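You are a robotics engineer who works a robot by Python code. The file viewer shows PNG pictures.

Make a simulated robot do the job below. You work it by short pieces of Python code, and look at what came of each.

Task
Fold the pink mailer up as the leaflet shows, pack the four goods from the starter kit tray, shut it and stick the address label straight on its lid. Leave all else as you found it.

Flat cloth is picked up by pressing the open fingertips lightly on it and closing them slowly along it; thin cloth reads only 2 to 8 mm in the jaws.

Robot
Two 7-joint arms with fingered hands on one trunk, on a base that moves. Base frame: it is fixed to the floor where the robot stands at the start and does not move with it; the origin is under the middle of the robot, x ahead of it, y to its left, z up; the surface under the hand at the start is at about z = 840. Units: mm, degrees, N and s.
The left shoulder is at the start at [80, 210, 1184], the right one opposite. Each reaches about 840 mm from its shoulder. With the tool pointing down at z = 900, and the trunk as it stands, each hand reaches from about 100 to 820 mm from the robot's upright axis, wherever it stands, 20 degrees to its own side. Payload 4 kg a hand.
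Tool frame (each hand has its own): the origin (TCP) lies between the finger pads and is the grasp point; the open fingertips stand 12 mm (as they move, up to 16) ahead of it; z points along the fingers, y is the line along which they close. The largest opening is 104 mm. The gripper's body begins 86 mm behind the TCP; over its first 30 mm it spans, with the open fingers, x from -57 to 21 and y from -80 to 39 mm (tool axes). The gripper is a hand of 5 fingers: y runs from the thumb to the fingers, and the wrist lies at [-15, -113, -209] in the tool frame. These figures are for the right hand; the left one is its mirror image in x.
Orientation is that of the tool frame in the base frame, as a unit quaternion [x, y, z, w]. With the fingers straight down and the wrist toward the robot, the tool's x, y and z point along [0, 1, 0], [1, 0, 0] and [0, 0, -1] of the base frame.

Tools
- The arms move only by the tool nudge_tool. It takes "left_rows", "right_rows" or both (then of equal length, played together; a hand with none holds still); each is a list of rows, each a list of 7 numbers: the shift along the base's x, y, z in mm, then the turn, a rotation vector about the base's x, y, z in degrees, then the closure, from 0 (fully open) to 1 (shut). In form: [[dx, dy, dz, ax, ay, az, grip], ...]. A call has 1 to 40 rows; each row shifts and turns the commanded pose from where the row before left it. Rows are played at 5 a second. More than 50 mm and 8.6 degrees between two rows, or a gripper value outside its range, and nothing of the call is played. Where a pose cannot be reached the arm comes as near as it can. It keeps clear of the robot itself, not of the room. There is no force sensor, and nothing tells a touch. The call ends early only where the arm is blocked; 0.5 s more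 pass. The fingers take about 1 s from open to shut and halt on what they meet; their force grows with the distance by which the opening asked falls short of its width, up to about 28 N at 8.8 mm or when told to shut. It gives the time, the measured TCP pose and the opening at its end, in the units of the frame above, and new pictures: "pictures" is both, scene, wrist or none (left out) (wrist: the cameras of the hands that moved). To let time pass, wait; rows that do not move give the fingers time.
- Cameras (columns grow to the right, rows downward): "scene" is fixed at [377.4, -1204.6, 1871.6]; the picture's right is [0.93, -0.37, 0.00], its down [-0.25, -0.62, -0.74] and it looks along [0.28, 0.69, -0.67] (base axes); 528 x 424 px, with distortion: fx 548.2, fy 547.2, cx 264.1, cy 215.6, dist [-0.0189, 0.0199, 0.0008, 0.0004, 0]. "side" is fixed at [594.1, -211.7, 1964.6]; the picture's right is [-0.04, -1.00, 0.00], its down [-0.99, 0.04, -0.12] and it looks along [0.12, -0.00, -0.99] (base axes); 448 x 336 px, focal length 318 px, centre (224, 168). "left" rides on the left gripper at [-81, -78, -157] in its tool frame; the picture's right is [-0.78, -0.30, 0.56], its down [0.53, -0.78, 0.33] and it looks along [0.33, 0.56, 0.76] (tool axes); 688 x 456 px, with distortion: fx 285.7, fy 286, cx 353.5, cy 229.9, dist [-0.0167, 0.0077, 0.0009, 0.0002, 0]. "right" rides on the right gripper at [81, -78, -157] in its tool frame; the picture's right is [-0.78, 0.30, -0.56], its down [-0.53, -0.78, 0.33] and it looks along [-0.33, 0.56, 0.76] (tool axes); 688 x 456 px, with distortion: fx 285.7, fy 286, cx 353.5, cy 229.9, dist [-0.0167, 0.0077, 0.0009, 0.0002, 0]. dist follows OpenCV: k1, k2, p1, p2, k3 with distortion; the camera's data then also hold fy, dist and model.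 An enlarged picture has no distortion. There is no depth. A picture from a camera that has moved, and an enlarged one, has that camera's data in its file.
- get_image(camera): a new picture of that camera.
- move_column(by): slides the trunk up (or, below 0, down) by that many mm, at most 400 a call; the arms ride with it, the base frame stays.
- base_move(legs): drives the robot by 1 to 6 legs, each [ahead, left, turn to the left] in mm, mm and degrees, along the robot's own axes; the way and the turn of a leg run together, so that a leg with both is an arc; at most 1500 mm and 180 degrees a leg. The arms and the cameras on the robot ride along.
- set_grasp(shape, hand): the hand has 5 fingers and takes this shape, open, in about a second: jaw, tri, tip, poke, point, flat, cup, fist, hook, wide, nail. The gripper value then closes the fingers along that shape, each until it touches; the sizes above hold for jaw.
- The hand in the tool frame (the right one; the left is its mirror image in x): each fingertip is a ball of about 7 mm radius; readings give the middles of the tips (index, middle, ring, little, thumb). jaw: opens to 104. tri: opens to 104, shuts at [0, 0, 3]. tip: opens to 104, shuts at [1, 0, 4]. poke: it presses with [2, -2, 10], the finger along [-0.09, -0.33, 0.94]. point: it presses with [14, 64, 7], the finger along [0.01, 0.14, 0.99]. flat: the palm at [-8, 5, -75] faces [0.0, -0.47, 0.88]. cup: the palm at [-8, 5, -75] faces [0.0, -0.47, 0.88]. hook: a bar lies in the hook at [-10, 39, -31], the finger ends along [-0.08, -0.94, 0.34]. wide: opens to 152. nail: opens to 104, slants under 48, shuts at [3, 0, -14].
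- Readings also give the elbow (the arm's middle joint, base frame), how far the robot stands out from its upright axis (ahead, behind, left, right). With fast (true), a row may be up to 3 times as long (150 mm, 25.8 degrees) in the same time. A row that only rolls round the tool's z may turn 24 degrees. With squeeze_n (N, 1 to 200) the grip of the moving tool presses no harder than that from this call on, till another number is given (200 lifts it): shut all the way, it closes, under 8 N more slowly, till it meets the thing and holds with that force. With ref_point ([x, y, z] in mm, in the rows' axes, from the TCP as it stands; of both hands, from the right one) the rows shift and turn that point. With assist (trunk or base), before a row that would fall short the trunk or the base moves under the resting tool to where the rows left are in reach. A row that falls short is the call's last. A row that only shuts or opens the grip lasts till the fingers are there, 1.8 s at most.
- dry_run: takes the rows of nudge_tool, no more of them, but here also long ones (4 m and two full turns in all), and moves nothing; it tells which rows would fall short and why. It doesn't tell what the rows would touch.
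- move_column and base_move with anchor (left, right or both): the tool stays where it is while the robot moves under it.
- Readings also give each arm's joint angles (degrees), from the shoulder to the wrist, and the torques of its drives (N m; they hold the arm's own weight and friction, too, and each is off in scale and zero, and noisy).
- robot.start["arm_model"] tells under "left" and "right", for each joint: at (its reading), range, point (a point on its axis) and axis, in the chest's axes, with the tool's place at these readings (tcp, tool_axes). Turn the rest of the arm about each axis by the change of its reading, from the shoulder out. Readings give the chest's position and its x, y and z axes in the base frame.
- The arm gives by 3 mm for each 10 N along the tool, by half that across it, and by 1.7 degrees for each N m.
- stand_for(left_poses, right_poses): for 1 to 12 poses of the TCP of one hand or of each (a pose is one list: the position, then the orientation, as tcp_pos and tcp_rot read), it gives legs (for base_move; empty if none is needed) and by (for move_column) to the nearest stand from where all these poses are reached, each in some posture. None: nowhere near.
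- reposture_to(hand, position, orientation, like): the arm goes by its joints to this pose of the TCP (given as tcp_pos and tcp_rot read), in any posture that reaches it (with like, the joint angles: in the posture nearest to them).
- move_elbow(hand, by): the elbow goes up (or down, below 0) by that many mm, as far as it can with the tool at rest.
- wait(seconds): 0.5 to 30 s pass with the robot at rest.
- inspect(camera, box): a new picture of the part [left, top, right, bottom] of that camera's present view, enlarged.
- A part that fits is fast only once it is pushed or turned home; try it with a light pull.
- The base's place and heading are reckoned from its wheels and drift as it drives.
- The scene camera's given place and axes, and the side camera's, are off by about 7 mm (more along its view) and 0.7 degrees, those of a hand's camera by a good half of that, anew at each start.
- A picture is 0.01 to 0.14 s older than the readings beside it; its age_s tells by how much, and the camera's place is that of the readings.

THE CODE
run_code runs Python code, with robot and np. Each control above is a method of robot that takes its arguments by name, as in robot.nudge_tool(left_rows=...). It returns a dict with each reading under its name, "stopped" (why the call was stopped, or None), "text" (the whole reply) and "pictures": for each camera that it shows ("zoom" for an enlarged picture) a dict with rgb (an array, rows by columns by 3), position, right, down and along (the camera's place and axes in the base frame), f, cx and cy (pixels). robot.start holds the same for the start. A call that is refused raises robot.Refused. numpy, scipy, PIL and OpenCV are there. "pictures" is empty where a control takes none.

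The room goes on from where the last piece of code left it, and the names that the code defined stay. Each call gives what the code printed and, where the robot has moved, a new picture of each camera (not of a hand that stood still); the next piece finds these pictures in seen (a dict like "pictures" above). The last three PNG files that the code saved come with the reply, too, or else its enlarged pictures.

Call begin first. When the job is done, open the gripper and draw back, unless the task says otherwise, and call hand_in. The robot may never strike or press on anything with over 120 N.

Request:
begin()

```text
The code runs in /workdir/runs/start0.
t: 0.0
left_tcp_pos: [521.1, 208.0, 1032.4]
left_tcp_rot: [0.706, 0.708, -0.001, -0.001]
left_width: 103.7
left_shape: jaw
left_fingertips: [[-5.8, 57.9, 3.0], [10.4, 58.4, 3.4], [28.0, 59.3, -0.1], [43.3, 57.0, -19.5], [0.2, -58.9, 1.6]]
left_joint angles: [10.7, 48.1, -10.4, 105.6, 9.3, -115.4, 5.8]
left_joint torques: [0.1, 8.09, 0.46, 3.19, -0.1, 1.14, 0.1]
left_elbow: [285.8, 254.8, 971.9]
right_tcp_pos: [533.8, -174.3, 1041.1]
right_tcp_rot: [0.708, 0.707, -0.001, 0.0]
right_width: 103.6
right_shape: jaw
right_fingertips: [[6.0, 57.8, 3.0], [-11.0, 59.2, 4.1], [-27.5, 59.1, -0.4], [-42.9, 57.2, -19.5], [-0.1, -59.3, 1.4]]
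right_joint angles: [1.6, 50.4, -6.6, 102.4, 2.7, -115.5, 6.3]
right_joint torques: [0.52, 10.13, 0.86, 4.0, -0.19, 0.93, 0.11]
right_elbow: [297.2, -219.0, 975.7]
trunk travel left (down, up): [-559.0, 281.0]
robot x, y, heading: [0.7, -2.2, -0.1]
stands out: [610.0, 270.0, 305.0, 276.0]
chest position: [2.7, -0.3, 1184.2]
chest axes: [[1.0, 0.0, -0.0029], [0.0, 1.0, -0.0001], [0.0029, 0.0001, 1.0]]
at 0 s; pictures: scene, right, left, side
```

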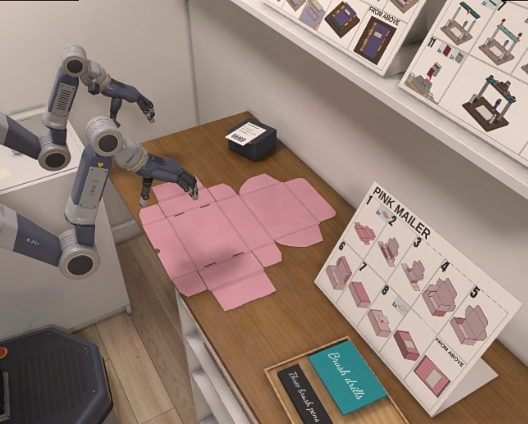

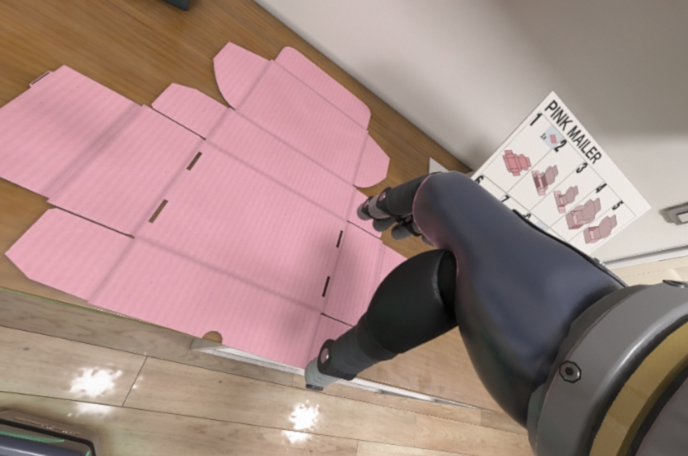

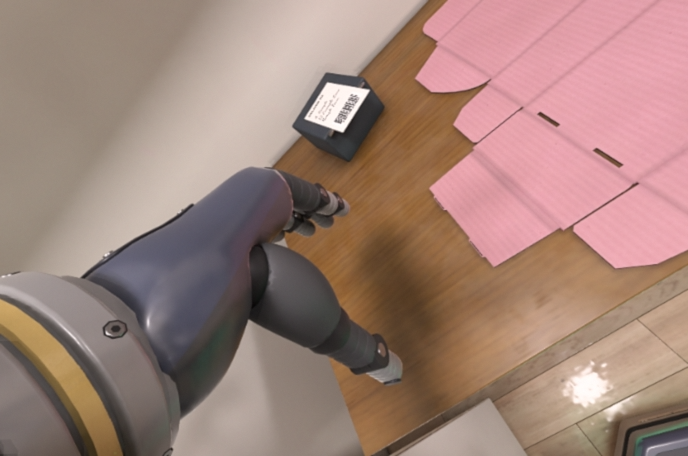

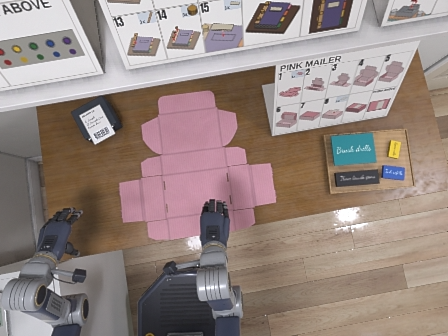

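```python
from PIL import Image
import cv2, json
print(robot.start.keys())
print(robot.start["arm_model"])
def save(p,name,scale=1):
    im=Image.fromarray(p['rgb'] if isinstance(p,dict) else p)
    if scale!=1: im=im.resize((int(im.width*scale),int(im.height*scale)),Image.LANCZOS)
    im.save(name)
r=robot.inspect(camera='scene',box=[310,175,528,424]); save(r['pictures']['zoom'],'a.png'); print(r['pictures']['zoom']['rgb'].shape, r['text'])
r=robot.inspect(camera='scene',box=[340,195,420,285]); save(r['pictures']['zoom'],'b.png')
r=robot.inspect(camera='side',box=[265,35,425,140]); save(r['pictures']['zoom'],'c.png')
```

```text
dict_keys(['stopped', 'text', 't', 'left_tcp_pos', 'left_tcp_rot', 'left_width', 'left_shape', 'left_fingertips', 'left_joint angles', 'left_joint torques', 'left_elbow', 'right_tcp_pos', 'right_tcp_rot', 'right_width', 'right_shape', 'right_fingertips', 'right_joint angles', 'right_joint torques', 'right_elbow', 'trunk travel left (down, up)', 'robot x, y, heading', 'stands out', 'chest position', 'chest axes', 'pictures', 'arm_model'])
{'left': {'at': [10.71, 48.09, -10.43, 105.55, 9.3, -115.39, 5.77], 'range': [[-107.0, 107.0], [-66.0, 124.0], [-147.0, 147.0], [2.0, 147.0], [-164.0, 164.0], [-115.0, 115.0], [-172.0, 172.0]], 'point': [[76.3, 209.8, 70.4], [76.6, 209.8, 0.4], [142.5, 222.3, -59.6], [283.0, 252.5, -214.1], [308.9, 241.4, -120.2], [401.9, 222.8, 60.5], [444.3, 222.8, 4.8]], 'axis': [[-0.0029, -0.0001, 1.0], [0.1858, -0.9826, 0.0004], [-0.7332, -0.1383, 0.6658], [0.0643, -0.9888, -0.1347], [-0.4557, 0.091, -0.8855], [-0.08, -0.9949, -0.0611], [-0.6056, -0.0001, 0.7958]], 'slides': [False, False, False, False, False, False, False], 'tcp': [516.4, 207.8, -148.2], 'tool_axes': [[0.0, 1.0, 0.0001], [1.0, 0.0, 0.0047], [0.0047, 0.0001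, -1.0]]}, 'right': {'at': [1.57, 50.4, -6.55, 102.38, 2.74, -115.48, 6.31], 'range': [[-107.0, 107.0], [-66.0, 124.0], [-147.0, 147.0], [2.0, 147.0], [-164.0, 164.0], [-115.0, 115.0], [-172.0, 172.0]], 'point': [[76.3, -210.2, 70.3], [76.6, -210.2, 0.3], [146.0, -212.1, -56.9], [295.5, -218.4, -205.6], [321.3, -208.9, -111.4], [413.8, -188.7, 69.2], [456.2, -188.7, 13.5]], 'axis': [[0.0029, 0.0001, -1.0], [-0.0274, -0.9996, -0.0002], [0.7721, -0.021, -0.6351], [0.0453, -0.9951, 0.088], [0.4536, 0.0989, 0.8857], [0.0877, -0.994, 0.0661], [0.6056, 0.0005, -0.7958]], 'slides': [False, False, False, False, False, False, False], 'tcp': [528.2, -173.6, -139.4], 'tool_axes': [[-0.0002, 1.0, 0.0005], [1.0, 0.0002, 0.0047], [0.0047, 0.0005, -1.0]]}}
(425, 528, 3) 1.70 times; it has an f, cx and cy of its own
at 0 s; pictures: a.png, b.png, c.png
```

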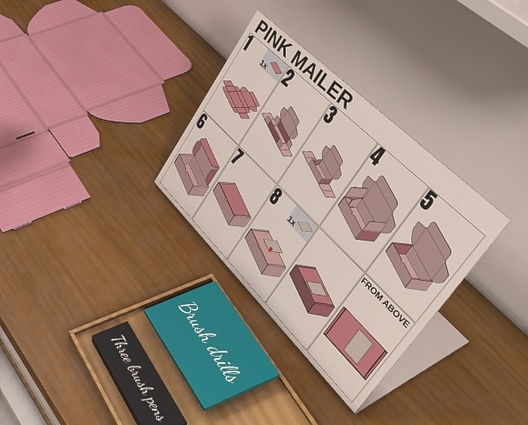

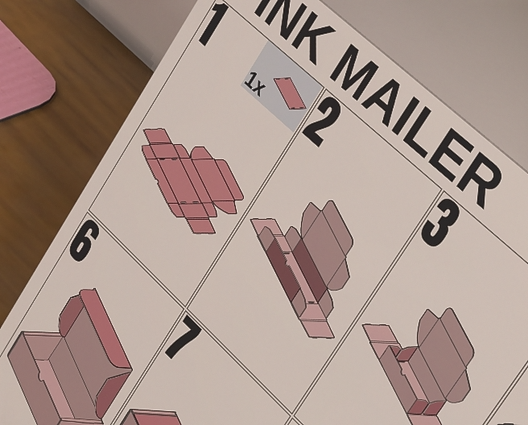

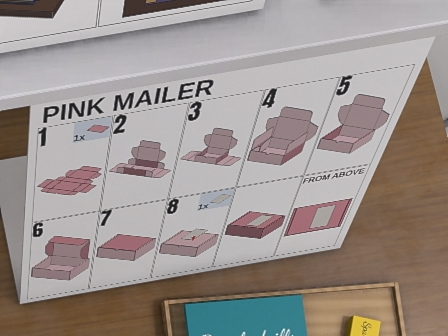

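```python
def zoom(cam,box):
    r=robot.inspect(camera=cam,box=[int(b) for b in box]); return r['pictures']['zoom']
def mont(ims,name,cols=2):
    h=max(i.shape[0] for i in ims); w=max(i.shape[1] for i in ims)
    rows=(len(ims)+cols-1)//cols
    M=np.zeros((rows*h,cols*w,3),np.uint8)
    for k,i in enumerate(ims):
        M[(k//cols)*h:(k//cols)*h+i.shape[0],(k%cols)*w:(k%cols)*w+i.shape[1]]=i
    Image.fromarray(M).save(name)
cs=[(387,251),(412,275),(440,298),(469,324)]
mont([zoom('scene',[x-31,y-25,x+31,y+25])['rgb'] for x,y in cs],'a.png')
cs=[(339,273),(379,322),(407,345),(433,376)]
mont([zoom('scene',[x-31,y-25,x+31,y+25])['rgb'] for x,y in cs],'b.png')
cs=[(317,86),(342,82),(367,77),(392,73),(288,121),(311,118)]
mont([zoom('side',[x-22,y-16,x+22,y+16])['rgb'] for x,y in cs],'c.png',3)
```

```text
at 0 s; pictures: a.png, b.png, c.png
```

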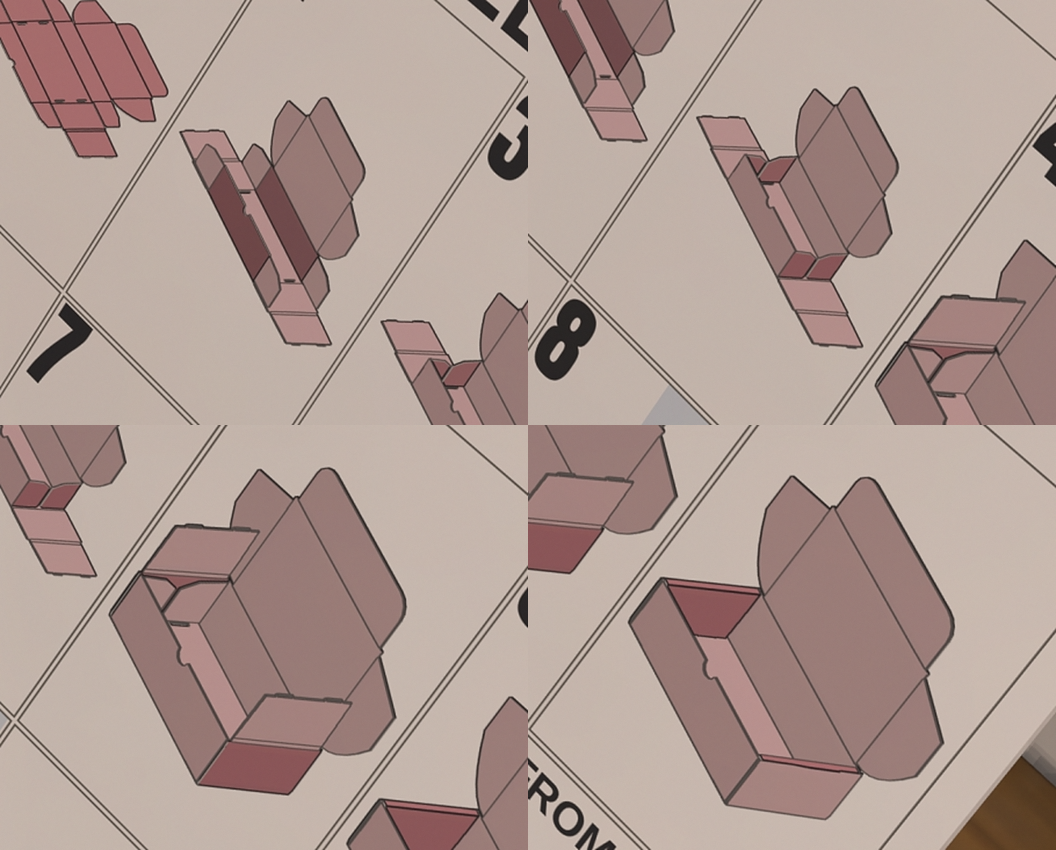

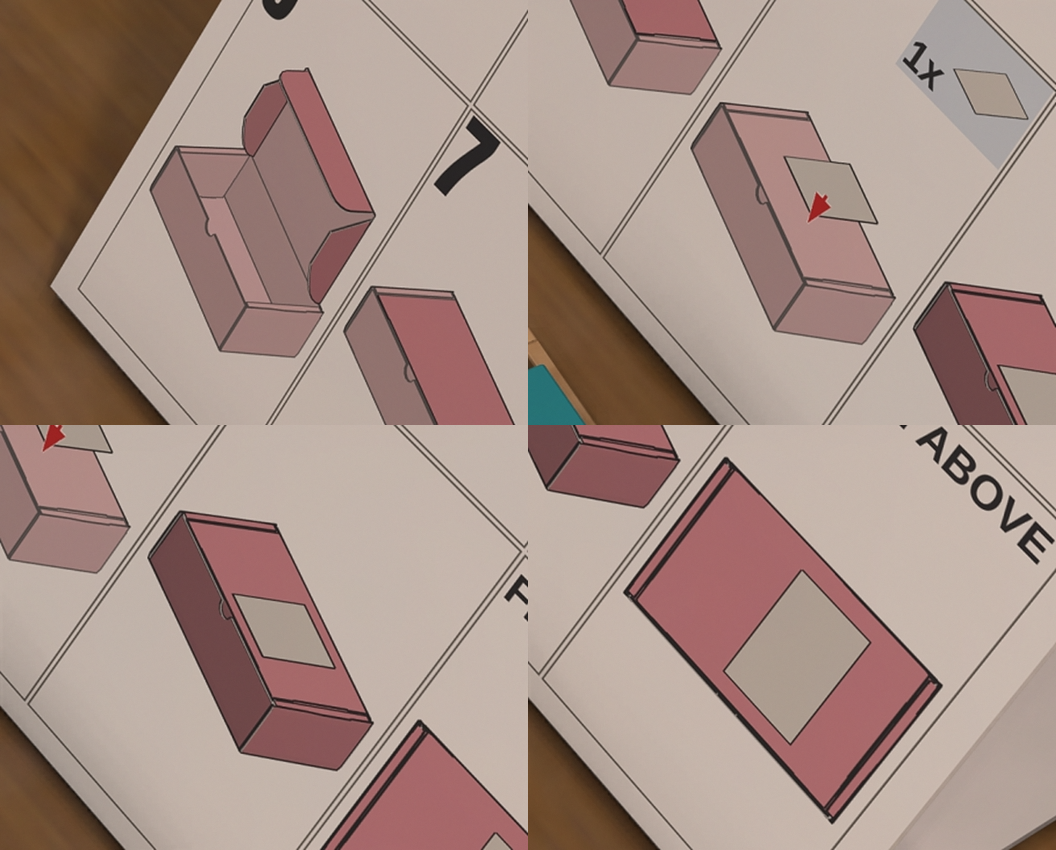

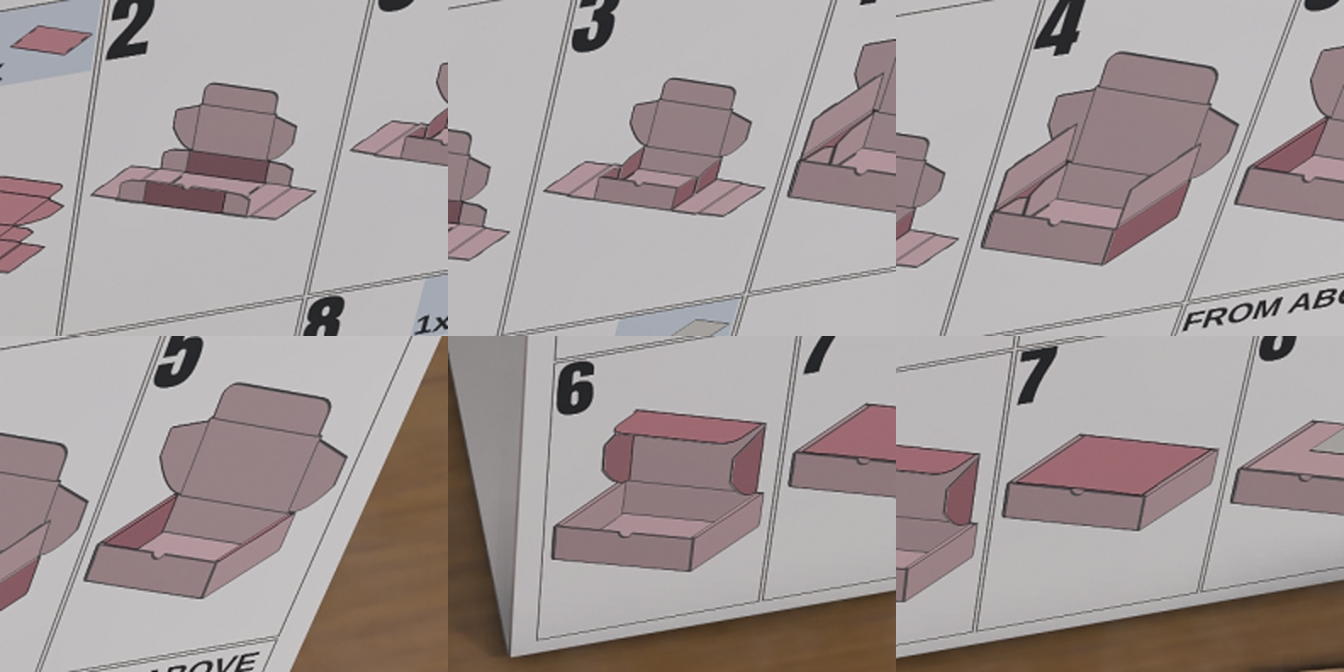

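```python
mont([zoom('side',[110,85,290,245])['rgb'],zoom('side',[315,120,425,202])['rgb'],zoom('side',[60,90,135,147])['rgb'],zoom('scene',[215,110,290,170])['rgb']],'a.png')
mont([zoom('scene',[130,165,345,320])['rgb'],zoom('scene',[255,325,415,424])['rgb']],'b.png')
mont([zoom('left',[280,55,400,170])['rgb'],zoom('left',[415,80,655,280])['rgb']],'c.png')
for k,p in robot.start['pictures'].items():
    print(k,{a:b for a,b in p.items() if a!='rgb'})
```

```text
scene {'position': array([  377.4, -1204.6,  1871.6]), 'right': array([ 0.9287, -0.3709,  0.    ]), 'down': array([-0.248 , -0.6209, -0.7437]), 'along': array([ 0.2758,  0.6906, -0.6685]), 'f': 548.2, 'cx': 264.1, 'cy': 215.6, 'fy': 547.2, 'dist': array([-0.0189,  0.0199,  0.0008,  0.0004,  0.    ]), 'model': 'radial', 'age_s': 0.06}
right {'position': array([ 456.7,  -92.4, 1197. ]), 'right': array([ 0.297 , -0.7769,  0.5552]), 'down': array([-0.7775, -0.5343, -0.3318]), 'along': array([ 0.5544, -0.3331, -0.7626]), 'f': 285.7, 'cx': 353.5, 'cy': 229.9, 'fy': 286.0, 'dist': array([-0.0167,  0.0077,  0.0009,  0.0002,  0.    ]), 'model': 'radial', 'age_s': 0.055}
left {'position': array([ 444.6,  126.8, 1190.3]), 'right': array([-0.2968, -0.7751, -0.5578]), 'down': array([-0.7777,  0.5351, -0.3298]), 'along': array([ 0.5541,  0.3359, -0.7616]), 'f': 285.7, 'cx': 353.5, 'cy': 229.9, 'fy': 286.0, 'dist': array([-0.0167,  0.0077,  0.0009,  0.0002,  0.    ]), 'model': 'radial', 'age_s': 0.051}
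side {'position': array([ 594.1, -211.7, 1964.6]), 'right': array([-0.0367, -0.9993,  0.    ]), 'down': array([-0.9916,  0.0365, -0.1239]), 'along': array([ 0.1238, -0.0046, -0.9923]), 'f': 318.3, 'cx': 224.0, 'cy': 168.0, 'age_s': 0.089}
at 0 s; pictures: a.png, b.png, c.png
```

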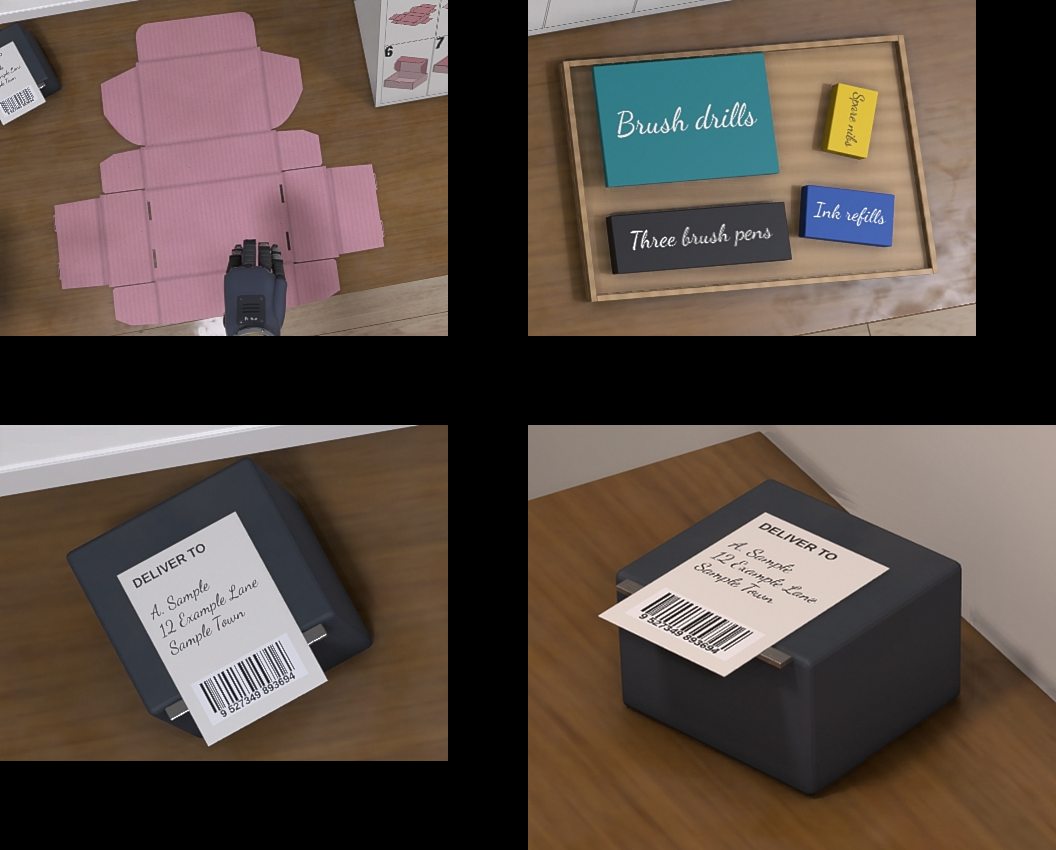

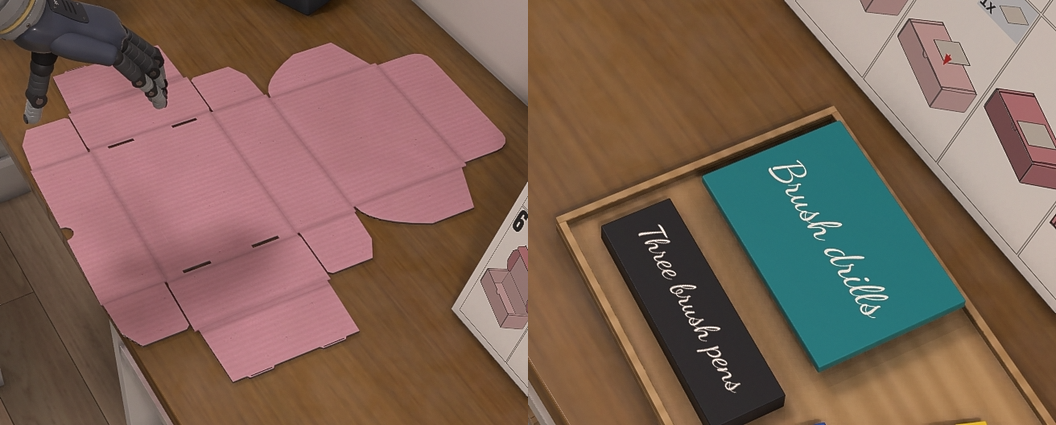

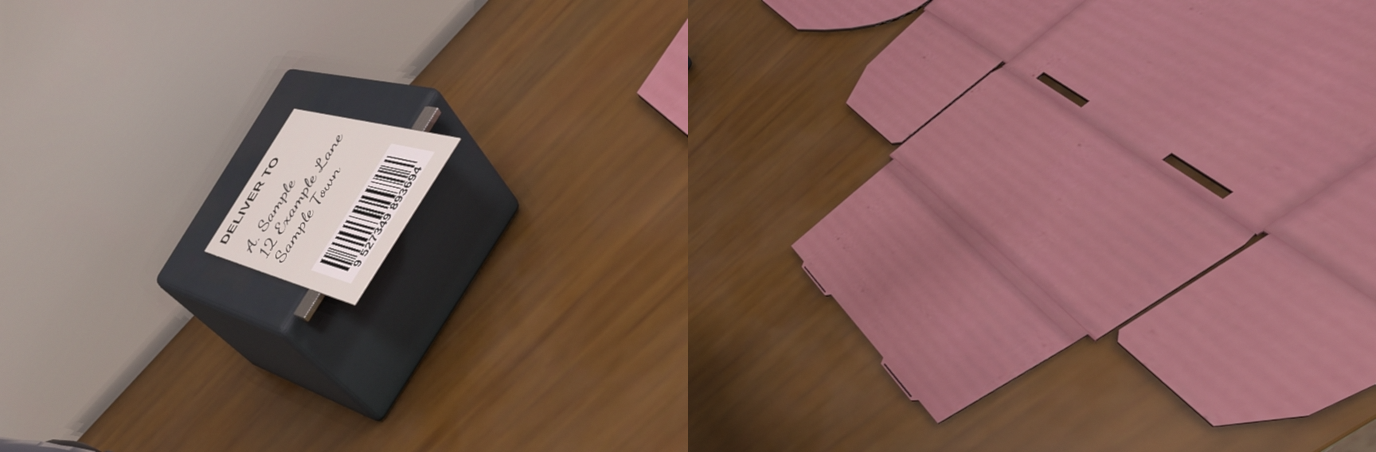

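```python
from PIL import ImageDraw
from scipy.spatial.transform import Rotation as Rot
def proj(p,X):
    X=np.asarray(X,float); d=X-p['position']
    z=d@p['along']; x=d@p['right']/z; y=d@p['down']/z
    if 'dist' in p and p['dist'] is not None:
        k1,k2,p1,p2,k3=p['dist']; r2=x*x+y*y; s=1+k1*r2+k2*r2*r2+k3*r2**3
        x,y=x*s+2*p1*x*y+p2*(r2+2*x*x), y*s+p1*(r2+2*y*y)+2*p2*x*y
    u=p['cx']+p['f']*x; v=p['cy']+p.get('fy',p['f'])*y
    u=np.where(z>0,u,-1e4)
    return np.stack([u,v],-1)
def ray(p,uv):
    x=(uv[0]-p['cx'])/p['f']; y=(uv[1]-p['cy'])/p.get('fy',p['f'])
    if 'dist' in p and p['dist'] is not None:
        K=np.eye(3); x,y=cv2.undistortPoints(np.array([[[x,y]]],float),K,np.array(p['dist'],float))[0,0]
    d=p['along']+x*p['right']+y*p['down']; return d/np.linalg.norm(d)
def bp(p,uv,z=840.):
    d=ray(p,uv); t=(z-p['position'][2])/d[2]; return p['position']+t*d
def tri(obs):
    A=np.zeros((3,3));b=np.zeros(3)
    for p,uv in obs:
        d=ray(p,uv); M=np.eye(3)-np.outer(d,d); A+=M; b+=M@p['position']
    X=np.linalg.solve(A,b)
    res=[np.linalg.norm((np.eye(3)-np.outer(ray(p,uv),ray(p,uv)))@(X-p['position'])) for p,uv in obs]
    return X,np.round(res,1)
def ortho(p,xr,yr,z=840.,s=1.5,grid=50):
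    xs=np.arange(xr[1],xr[0],-1/s); ys=np.arange(yr[1],yr[0],-1/s)
    Y,X=np.meshgrid(ys,xs); P=np.stack([X,Y,np.full_like(X,z)],-1)
    uv=proj(p,P).astype(np.float32)
    im=cv2.remap(p['rgb'],uv[...,0],uv[...,1],cv2.INTER_CUBIC)
    if grid:
        I=Image.fromarray(im); D=ImageDraw.Draw(I,'RGBA')
        for x in range(int(np.ceil(xr[0]/grid))*grid,int(xr[1]),grid):
            r=(xr[1]-x)*s; D.line([0,r,I.width,r],fill=(0,255,255,70)); D.text((2,r),str(x),fill=(255,255,0,255))
        for y in range(int(np.ceil(yr[0]/grid))*grid,int(yr[1]),grid):
            c=(yr[1]-y)*s; D.line([c,0,c,I.height],fill=(0,255,255,70)); D.text((c+2,2),str(y),fill=(255,255,0,255))
        im=np.array(I)
    return im
P0=robot.start['pictures']
zs=zoom('side',[100,80,300,250])
save(ortho(zs,(440,1050),(-450,200)),'a.png')
save(ortho(P0['right'],(440,1050),(-450,200)),'b.png')
zc=zoom('scene',[130,165,345,320])
save(ortho(zc,(440,1050),(-450,200)),'c.png')
```

```text
at 0 s; pictures: a.png, b.png, c.png
```

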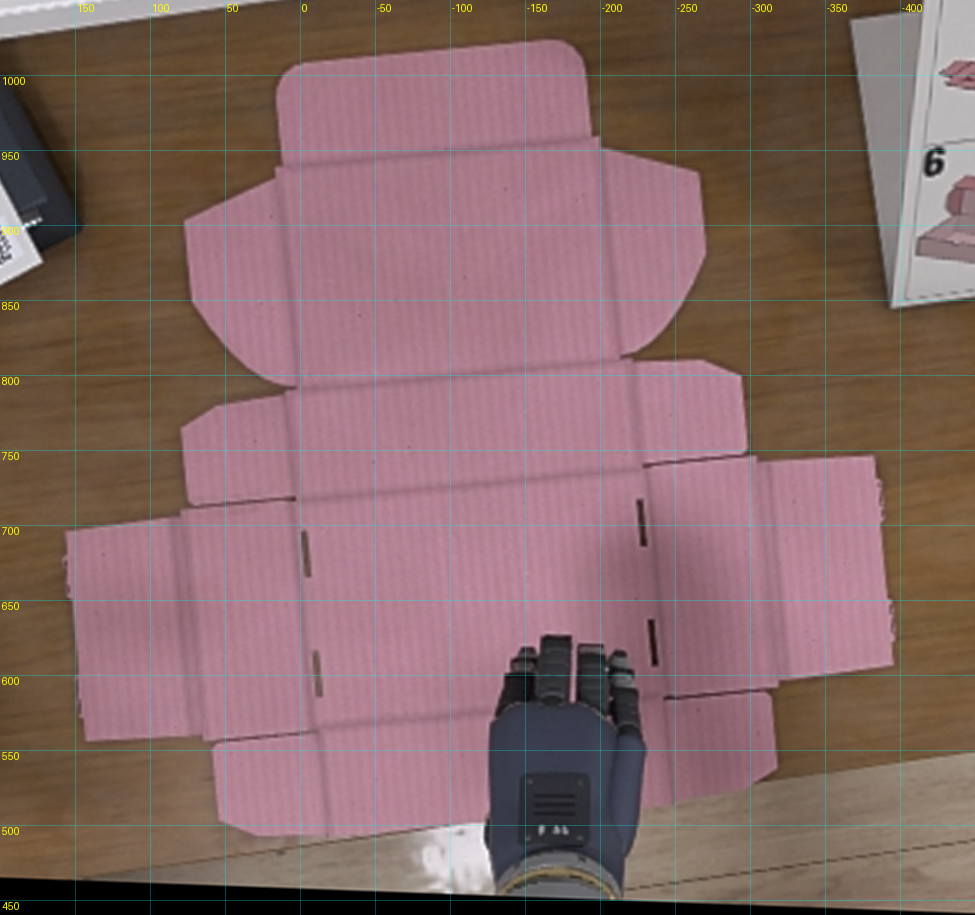

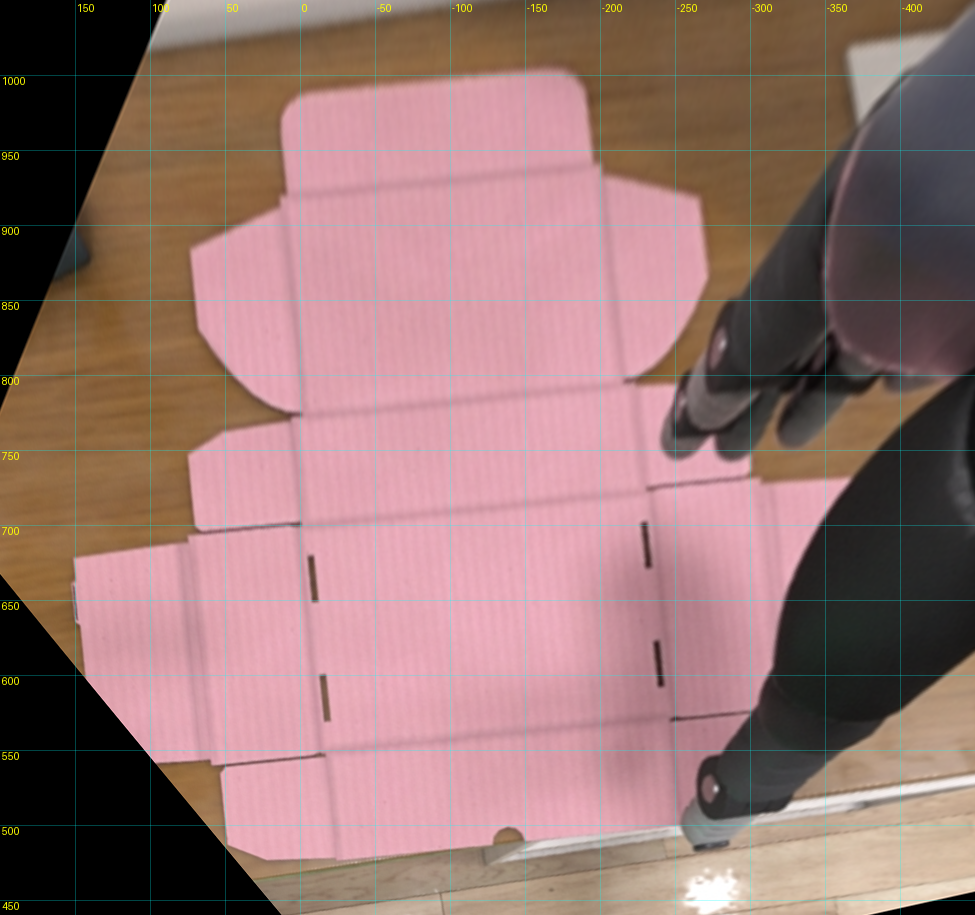

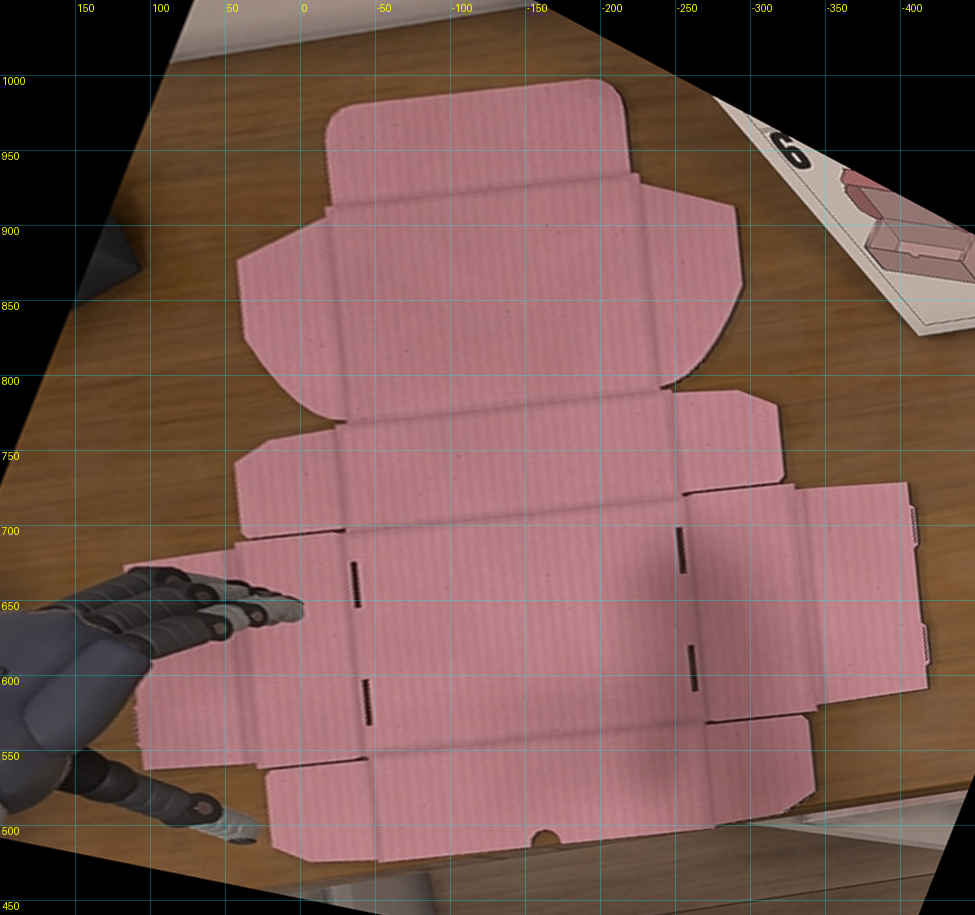

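```python
import time
save(ortho(P0['side'],(100,1200),(-1000,600),s=0.7,grid=100),'a.png')
mont([zoom('scene',[0,200,280,424])['rgb'],zoom('side',[0,190,250,336])['rgb']],'b.png')
print(robot.start['text'])
```

```text
t: 0.0
left_tcp_pos: [521.1, 208.0, 1032.4]
left_tcp_rot: [0.706, 0.708, -0.001, -0.001]
left_width: 103.7
left_shape: jaw
left_fingertips: [[-5.8, 57.9, 3.0], [10.4, 58.4, 3.4], [28.0, 59.3, -0.1], [43.3, 57.0, -19.5], [0.2, -58.9, 1.6]]
left_joint angles: [10.7, 48.1, -10.4, 105.6, 9.3, -115.4, 5.8]
left_joint torques: [0.1, 8.09, 0.46, 3.19, -0.1, 1.14, 0.1]
left_elbow: [285.8, 254.8, 971.9]
right_tcp_pos: [533.8, -174.3, 1041.1]
right_tcp_rot: [0.708, 0.707, -0.001, 0.0]
right_width: 103.6
right_shape: jaw
right_fingertips: [[6.0, 57.8, 3.0], [-11.0, 59.2, 4.1], [-27.5, 59.1, -0.4], [-42.9, 57.2, -19.5], [-0.1, -59.3, 1.4]]
right_joint angles: [1.6, 50.4, -6.6, 102.4, 2.7, -115.5, 6.3]
right_joint torques: [0.52, 10.13, 0.86, 4.0, -0.19, 0.93, 0.11]
right_elbow: [297.2, -219.0, 975.7]
trunk travel left (down, up): [-559.0, 281.0]
robot x, y, heading: [0.7, -2.2, -0.1]
stands out: [610.0, 270.0, 305.0, 276.0]
chest position: [2.7, -0.3, 1184.2]
chest axes: [[1.0, 0.0, -0.0029], [0.0, 1.0, -0.0001], [0.0029, 0.0001, 1.0]]
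at 0 s; pictures: a.png, b.png
```

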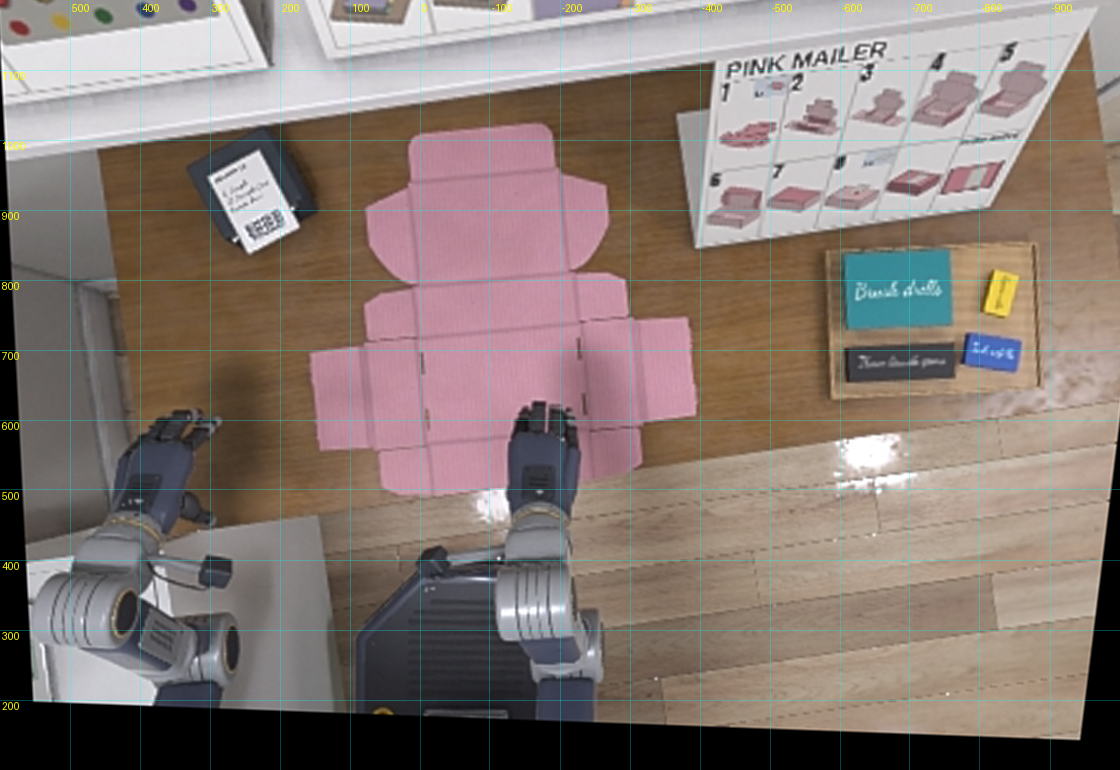

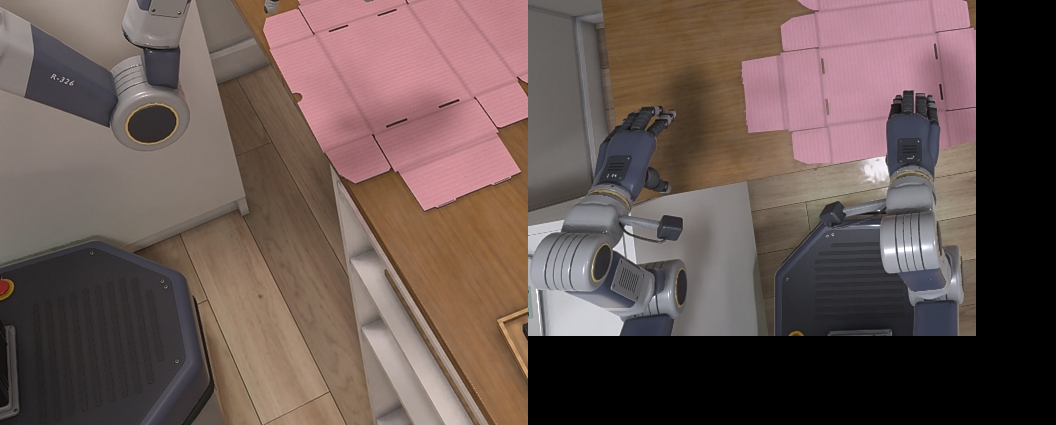

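```python
S={}
def upd(r):
    S.update({k:v for k,v in r.items() if k not in('pictures','text')}); return r
def show(r=None):
    for h in('left','right'):
        print(h,np.round(S[h+'_tcp_pos'],1),np.round(S[h+'_tcp_rot'],3),S[h+'_shape'],S[h+'_width'],'J',np.round(S[h+'_joint angles']),'el',np.round(S[h+'_elbow']))
    print('t',S['t'],'stopped',S['stopped'])
r=upd(robot.move_column(by=100)); 
r=upd(robot.base_move(legs=[[0,-180,0],[98,0,0],[0,0,6]])); print(r['text'])
```

```text
t: 5.2
left_tcp_pos: [598.5, 78.0, 1132.3]
left_tcp_rot: [0.672, 0.74, -0.002, -0.001]
left_width: 103.7
left_shape: jaw
left_fingertips: [[-5.8, 57.9, 3.0], [10.4, 58.4, 3.4], [28.0, 59.3, -0.1], [43.3, 57.0, -19.5], [0.2, -58.9, 1.6]]
left_joint angles: [10.6, 48.2, -10.4, 105.5, 9.3, -115.5, 5.8]
left_joint torques: [0.12, 8.13, 0.43, 3.46, -0.07, 1.02, 0.11]
left_elbow: [358.7, 97.6, 1069.5]
right_tcp_pos: [647.2, -300.7, 1140.0]
right_tcp_rot: [0.671, 0.741, -0.002, -0.002]
right_width: 103.6
right_shape: jaw
right_fingertips: [[6.0, 57.8, 3.0], [-11.0, 59.2, 4.1], [-27.5, 59.1, -0.4], [-42.9, 57.2, -19.5], [-0.1, -59.3, 1.4]]
right_joint angles: [1.5, 50.6, -6.5, 102.3, 2.7, -115.7, 6.3]
right_joint torques: [0.71, 10.29, 0.69, 4.49, -0.17, 0.85, 0.11]
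right_elbow: [417.4, -368.1, 1081.0]
trunk travel left (down, up): [-658.0, 182.0]
robot x, y, heading: [98.8, -179.5, 5.4]
stands out: [611.0, 270.0, 305.0, 276.0]
chest position: [103.7, -179.1, 1282.7]
chest axes: [[0.9952, 0.0982, -0.0033], [-0.0982, 0.9952, -0.0005], [0.0032, 0.0008, 1.0]]
at 5 s; pictures: scene, right, left, side
```

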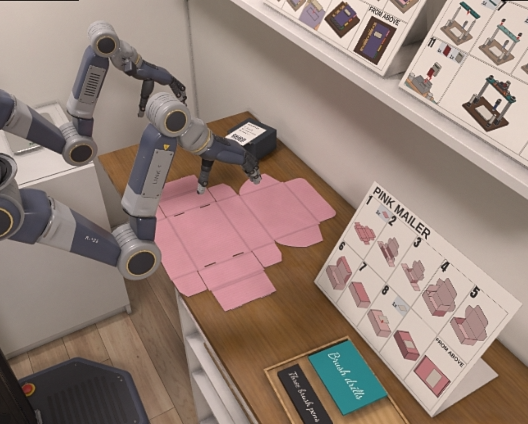

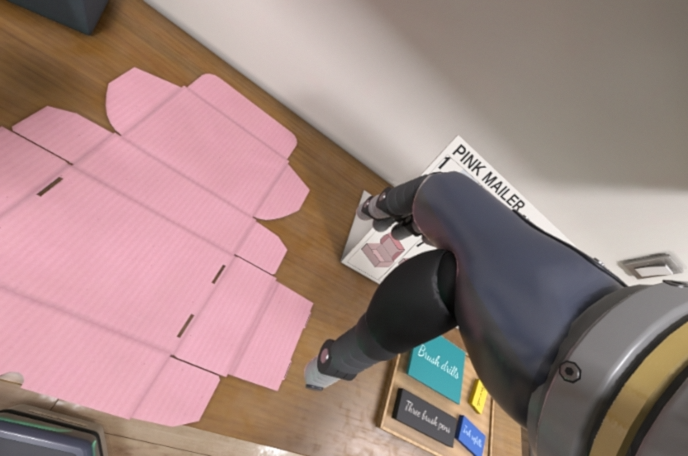

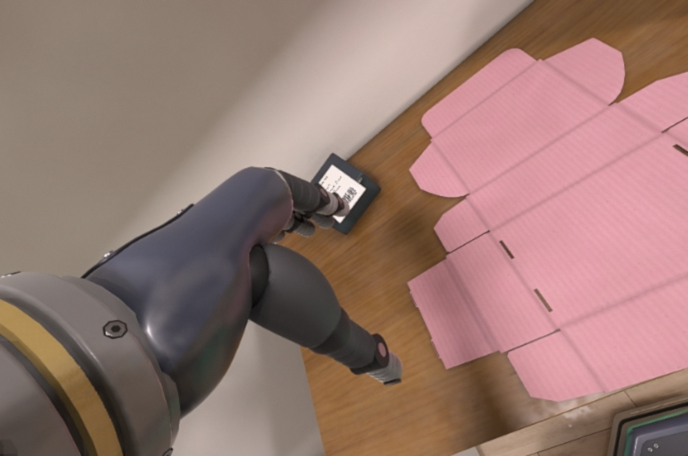

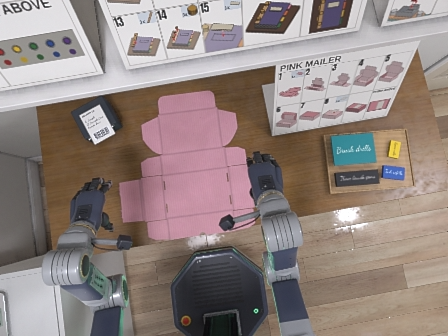

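```python
H=('left','right')
cmd={}
def sync(h=None,g=None):
    for k in ([h] if h else H):
        cmd[k]=[np.array(S[k+'_tcp_pos'],float),Rot.from_quat(S[k+'_tcp_rot']),cmd[k][2] if (k in cmd and g is None) else (g or 0.)]
sync()
R0=Rot.from_matrix(np.array([[0,1,0],[1,0,0],[0,0,-1]],float).T)
def Rz(a): return Rot.from_euler('z',a,degrees=True)
def Ry(a): return Rot.from_euler('y',a,degrees=True)
def Rx(a): return Rot.from_euler('x',a,degrees=True)
def seg_n(a,b,v,w):
    return max(1,int(np.ceil(np.linalg.norm(b[0]-a[0])/v-1e-6)),int(np.ceil(np.degrees((b[1]*a[1].inv()).magnitude())/w-1e-6)))
def interp(a,b,n):
    rv=(b[1]*a[1].inv()).as_rotvec()
    return [[a[0]+(b[0]-a[0])*k/n,Rot.from_rotvec(rv*k/n)*a[1],a[2]+(b[2]-a[2])*k/n] for k in range(1,n+1)]
def torows(a,ps):
    rows=[]
    for b in ps:
        rows.append([*map(float,b[0]-a[0]),*map(float,np.degrees((b[1]*a[1].inv()).as_rotvec())),float(np.clip(b[2],0,1))]); a=b
    return rows
def fill(a,w):
    w=list(w)+[None]*(3-len(w))
    return [a[0] if w[0] is None else np.array(w[0],float), a[1] if w[1] is None else w[1], a[2] if w[2] is None else w[2]]
def plan(L,R,v,w):
    wp={'left':L,'right':R}; hs=[h for h in H if wp[h] is not None]
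    n=max(len(wp[h]) for h in hs); cur={h:cmd[h] for h in hs}; out={h:[] for h in hs}
    for i in range(n):
        nx={h:fill(cur[h],wp[h][i]) if i<len(wp[h]) else cur[h] for h in hs}
        m=max(seg_n(cur[h],nx[h],v,w) for h in hs)
        for h in hs: out[h]+=interp(cur[h],nx[h],m); cur[h]=nx[h]
    return out
def dry(L=None,R=None,v=45,w=8):
    out=plan(L,R,v,w); n=len(next(iter(out.values())))
    st=int(np.ceil(n/40)); idx=sorted(set(list(range(st-1,n,st))+[n-1]))[-40:]
    r=robot.dry_run(**{h+'_rows':torows(cmd[h],[out[h][i] for i in idx]) for h in out}); return r['text']
def move(L=None,R=None,v=40,w=8,pics=None,quiet=False,**kw):
    out=plan(L,R,v,w); n=len(next(iter(out.values())))
    for i in range(0,n,40):
        args={h+'_rows':torows(cmd[h],out[h][i:i+40]) for h in out}
        if pics and i+40>=n: args['pictures']=pics
        r=upd(robot.nudge_tool(**args,**kw))
        for h in out: cmd[h]=out[h][min(i+40,n)-1]
        if r['stopped']:
            print('STOPPED',r['stopped']); 
            for h in out: sync(h)
            break
    for h in out:
        e=np.array(S[h+'_tcp_pos'])-cmd[h][0]; a=np.degrees((Rot.from_quat(S[h+'_tcp_rot'])*cmd[h][1].inv()).as_rotvec())
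        if not quiet or np.linalg.norm(e)>3: print(h,'err',np.round(e,1),np.round(a,1),'w',S[h+'_width'],'J',np.round(S[h+'_joint angles']).astype(int),'elz',round(S[h+'_elbow'][2]))
    return r
def snap(cam):
    r=robot.get_image(camera=cam); p=r['pictures'][cam]; 
    if 'left_tcp_pos' in r: upd(r)
    p['cam']=cam
    if cam in H: p['tcp']=(np.array(S[cam+'_tcp_pos'],float),Rot.from_quat(S[cam+'_tcp_rot']))
    return p
CAL=[snap('left'),snap('right')]
print(robot.get_image(camera='left')['text'])
r=move(L=[([560,40,1020],Rz(6)*R0)],R=[([590,-290,1020],Rz(6)*R0)])
print(r['text'])
CAL+=[snap('left'),snap('right')]
```

```text
taken
left err [-0.2  0.6  1.2] [-0.   0.   0.1] w 103.7 J [   9   23  -16  115    1 -100    9] elz 1000
right err [-1.  -2.6  0.8] [ 0. -0.  0.] w 103.6 J [   1   22  -10  115   -2 -100    8] elz 998
t: 6.5
left_tcp_pos: [559.8, 40.6, 1021.2]
left_tcp_rot: [0.669, 0.744, 0.0, 0.0]
left_width: 103.7
left_shape: jaw
left_fingertips: [[-5.8, 57.9, 3.0], [10.4, 58.4, 3.4], [28.0, 59.3, -0.1], [43.3, 57.0, -19.5], [0.2, -58.9, 1.6]]
left_joint angles: [8.8, 23.2, -15.5, 114.6, 1.3, -100.2, 8.6]
left_joint torques: [0.05, 5.95, 0.21, 4.46, -0.15, 1.2, 0.12]
left_elbow: [254.8, 62.2, 999.9]
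right_tcp_pos: [589.0, -292.6, 1020.8]
right_tcp_rot: [0.669, 0.743, 0.0, 0.0]
right_width: 103.6
right_shape: jaw
right_fingertips: [[6.0, 57.8, 3.0], [-11.0, 59.2, 4.1], [-27.5, 59.1, -0.4], [-42.9, 57.2, -19.5], [-0.1, -59.3, 1.4]]
right_joint angles: [1.0, 22.3, -9.6, 115.1, -1.6, -100.2, 7.8]
right_joint torques: [1.09, 7.33, 0.7, 5.5, -0.08, 0.97, 0.05]
right_elbow: [295.4, -377.4, 998.1]
left joints allow a turn about the tool's z of: [210.0, -190.0]
right joints allow a turn about the tool's z of: [190.0, -220.0]
trunk travel left (down, up): [-658.0, 182.0]
robot x, y, heading: [98.8, -179.5, 5.4]
stands out: [556.0, 270.0, 284.0, 276.0]
chest position: [100.9, -181.8, 1283.1]
chest axes: [[0.9952, 0.0981, -0.0015], [-0.0981, 0.9952, 0.0], [0.0015, 0.0001, 1.0]]
at 6 s; pictures: scene, right, left, side
```

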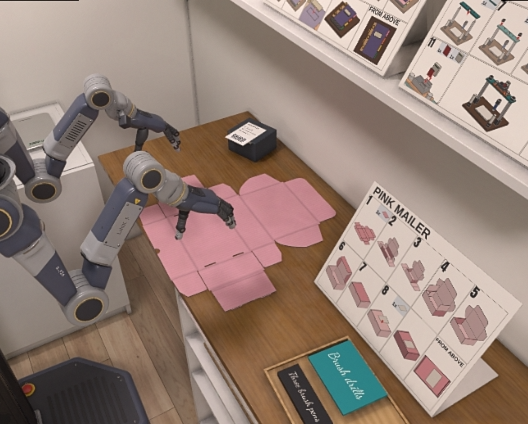

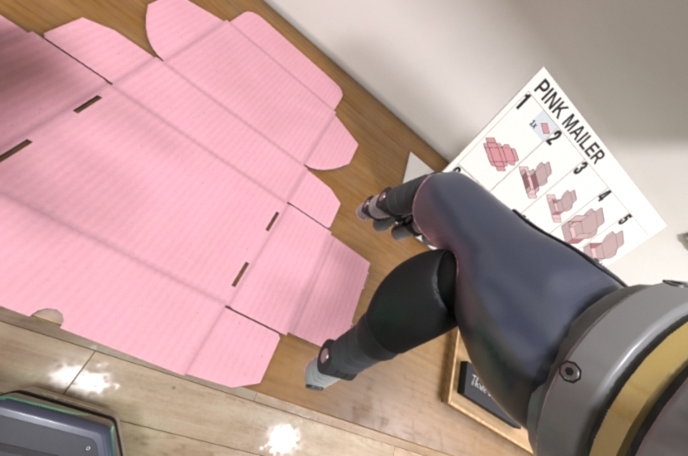

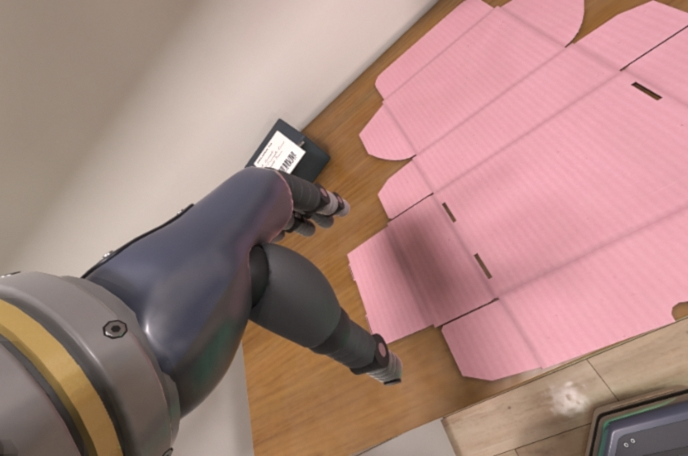

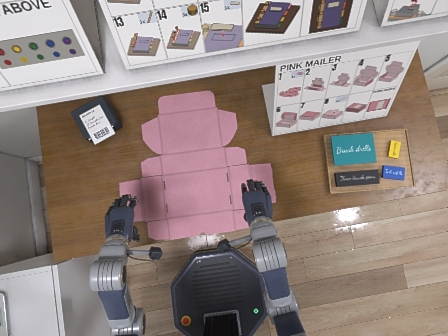

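```python
def mir(R):  # mirror an orientation of the right hand in the plane y=0 -> left hand
    M=np.diag([1,-1,1.]); return Rot.from_matrix(M@R.as_matrix()@np.diag([-1,1,1.]))
C0=np.array([635.5,-124,840.]); A0=6.
def Wp(p): return C0+Rz(A0).apply(p)
def Wr(R): return Rz(A0)*R
def pair(p,R):
    return dict(L=[(Wp([p[0],-p[1],p[2]]),Wr(mir(R)))],R=[(Wp(p),Wr(R))])
poses=[([-90,-190,230],Rz(25)*R0),([-60,-200,150],Rz(45)*Ry(-15)*R0),([-110,-170,130],Rz(20)*Ry(-25)*R0),([-20,-200,200],Rz(30)*Ry(15)*R0),([0,-230,140],Rz(70)*R0),([-100,-180,200],Rz(-5)*Rx(15)*R0)]
for p,R in poses:
    a=pair(p,R); t=dry(**a); print(t[:300])
    r=move(**a)
    robot.wait(seconds=0.5); upd(robot.wait(seconds=0.5))
    CAL+=[snap('left'),snap('right')]
mont([cv2.resize(c['rgb'],None,fx=.5,fy=.5) for c in CAL],'a.png',4)
```

```text
every row is in reach
left fingertips at the last pose, as now bent (base frame): [[578.0, 30.0, 1067.0], [584.0, 46.0, 1066.0], [591.0, 62.0, 1070.0], [593.0, 77.0, 1089.0], [469.0, 74.0, 1068.0]]
right fingertips at the last pose, as now bent (base frame): [[612.0, -288.0, 1069.0], [621.0, -302.0,
left err [ 1.  -1.6  1.8] [ 0.1 -0.5  0.2] w 103.7 J [  17   30   -9  119   26 -113  -14] elz 1016
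right err [-1.2 -1.8  3.2] [ 0.  -0.2 -0.1] w 103.6 J [  11   31   -3  118   23 -114  -17] elz 1012
every row is in reach
left fingertips at the last pose, as now bent (base frame): [[594.0, 28.0, 1002.0], [606.0, 40.0, 1002.0], [616.0, 54.0, 1006.0], [620.0, 70.0, 1023.0], [510.0, 103.0, 973.0]]
right fingertips at the last pose, as now bent (base frame): [[627.0, -282.0, 1004.0], [641.0, -292.0,
left err [-0.7  0.3 -2. ] [ 0.1 -0.3  0.2] w 103.7 J [ 25  16  -3 105  47 -92 -52] elz 989
right err [-0.4 -0.7  1.2] [ 0.1 -0.1  0.1] w 103.6 J [ 18  17   4 104  46 -94 -52] elz 991
every row is in reach
left fingertips at the last pose, as now bent (base frame): [[558.0, 14.0, 992.0], [564.0, 30.0, 992.0], [567.0, 47.0, 996.0], [560.0, 64.0, 1012.0], [456.0, 45.0, 943.0]]
right fingertips at the last pose, as now bent (base frame): [[589.0, -276.0, 994.0], [598.0, -291.0, 993.
left err [-1.1  1.1 -0.7] [ 0.2 -0.2  0.2] w 103.7 J [ 22 -17  -6 124  36 -57 -42] elz 1003
right err [-0.8 -1.   1. ] [ 0.2 -0.   0.1] w 103.6 J [ 13 -16  -1 124  35 -56 -38] elz 1001
every row is in reach
left fingertips at the last pose, as now bent (base frame): [[642.0, 44.0, 1023.0], [649.0, 59.0, 1021.0], [658.0, 74.0, 1025.0], [666.0, 87.0, 1044.0], [541.0, 95.0, 1054.0]]
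right fingertips at the last pose, as now bent (base frame): [[677.0, -288.0, 1024.0], [687.0, -301.0,
left err [-1.8  0.5  1.4] [ 0.2 -0.2 -0.1] w 103.7 J [  14   44  -13   91   23 -113  -20] elz 1054
right err [-0.  -2.4  0.7] [-0.2  0.2 -0. ] w 103.6 J [   9   44   -7   90   18 -114  -23] elz 1056
every row is in reach
left fingertips at the last pose, as now bent (base frame): [[631.0, 49.0, 978.0], [646.0, 55.0, 977.0], [662.0, 62.0, 981.0], [674.0, 71.0, 1000.0], [585.0, 157.0, 978.0]]
right fingertips at the last pose, as now bent (base frame): [[667.0, -295.0, 979.0], [683.0, -298.0, 978
left err [ 0.5 -1.2  0.9] [-0.4 -0.3  0.1] w 103.7 J [  24   42  -10   73   46 -105  -69] elz 1049
right err [-1.   0.3  1.7] [ 0.5 -0.1  0.3] w 103.6 J [  19   42   -4   73   42 -107  -71] elz 1046
every row is in reach
left fingertips at the last pose, as now bent (base frame): [[575.0, 48.0, 1039.0], [573.0, 64.0, 1034.0], [570.0, 82.0, 1033.0], [564.0, 100.0, 1048.0], [459.0, 32.0, 1038.0]]
right fingertips at the last pose, as now bent (base frame): [[611.0, -306.0, 1041.0], [613.0, -322.0
left err [-1.3 -0.4  1.5] [ 0.1 -0.4  0.3] w 103.7 J [  12   17   -6  126   14 -104   13] elz 990
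right err [-2.8 -1.7  2.8] [ 0.2 -0.2  0. ] w 103.6 J [   6   17    1  125   14 -104   11] elz 991
at 24 s; pictures: scene, right, left, side, a.png
```

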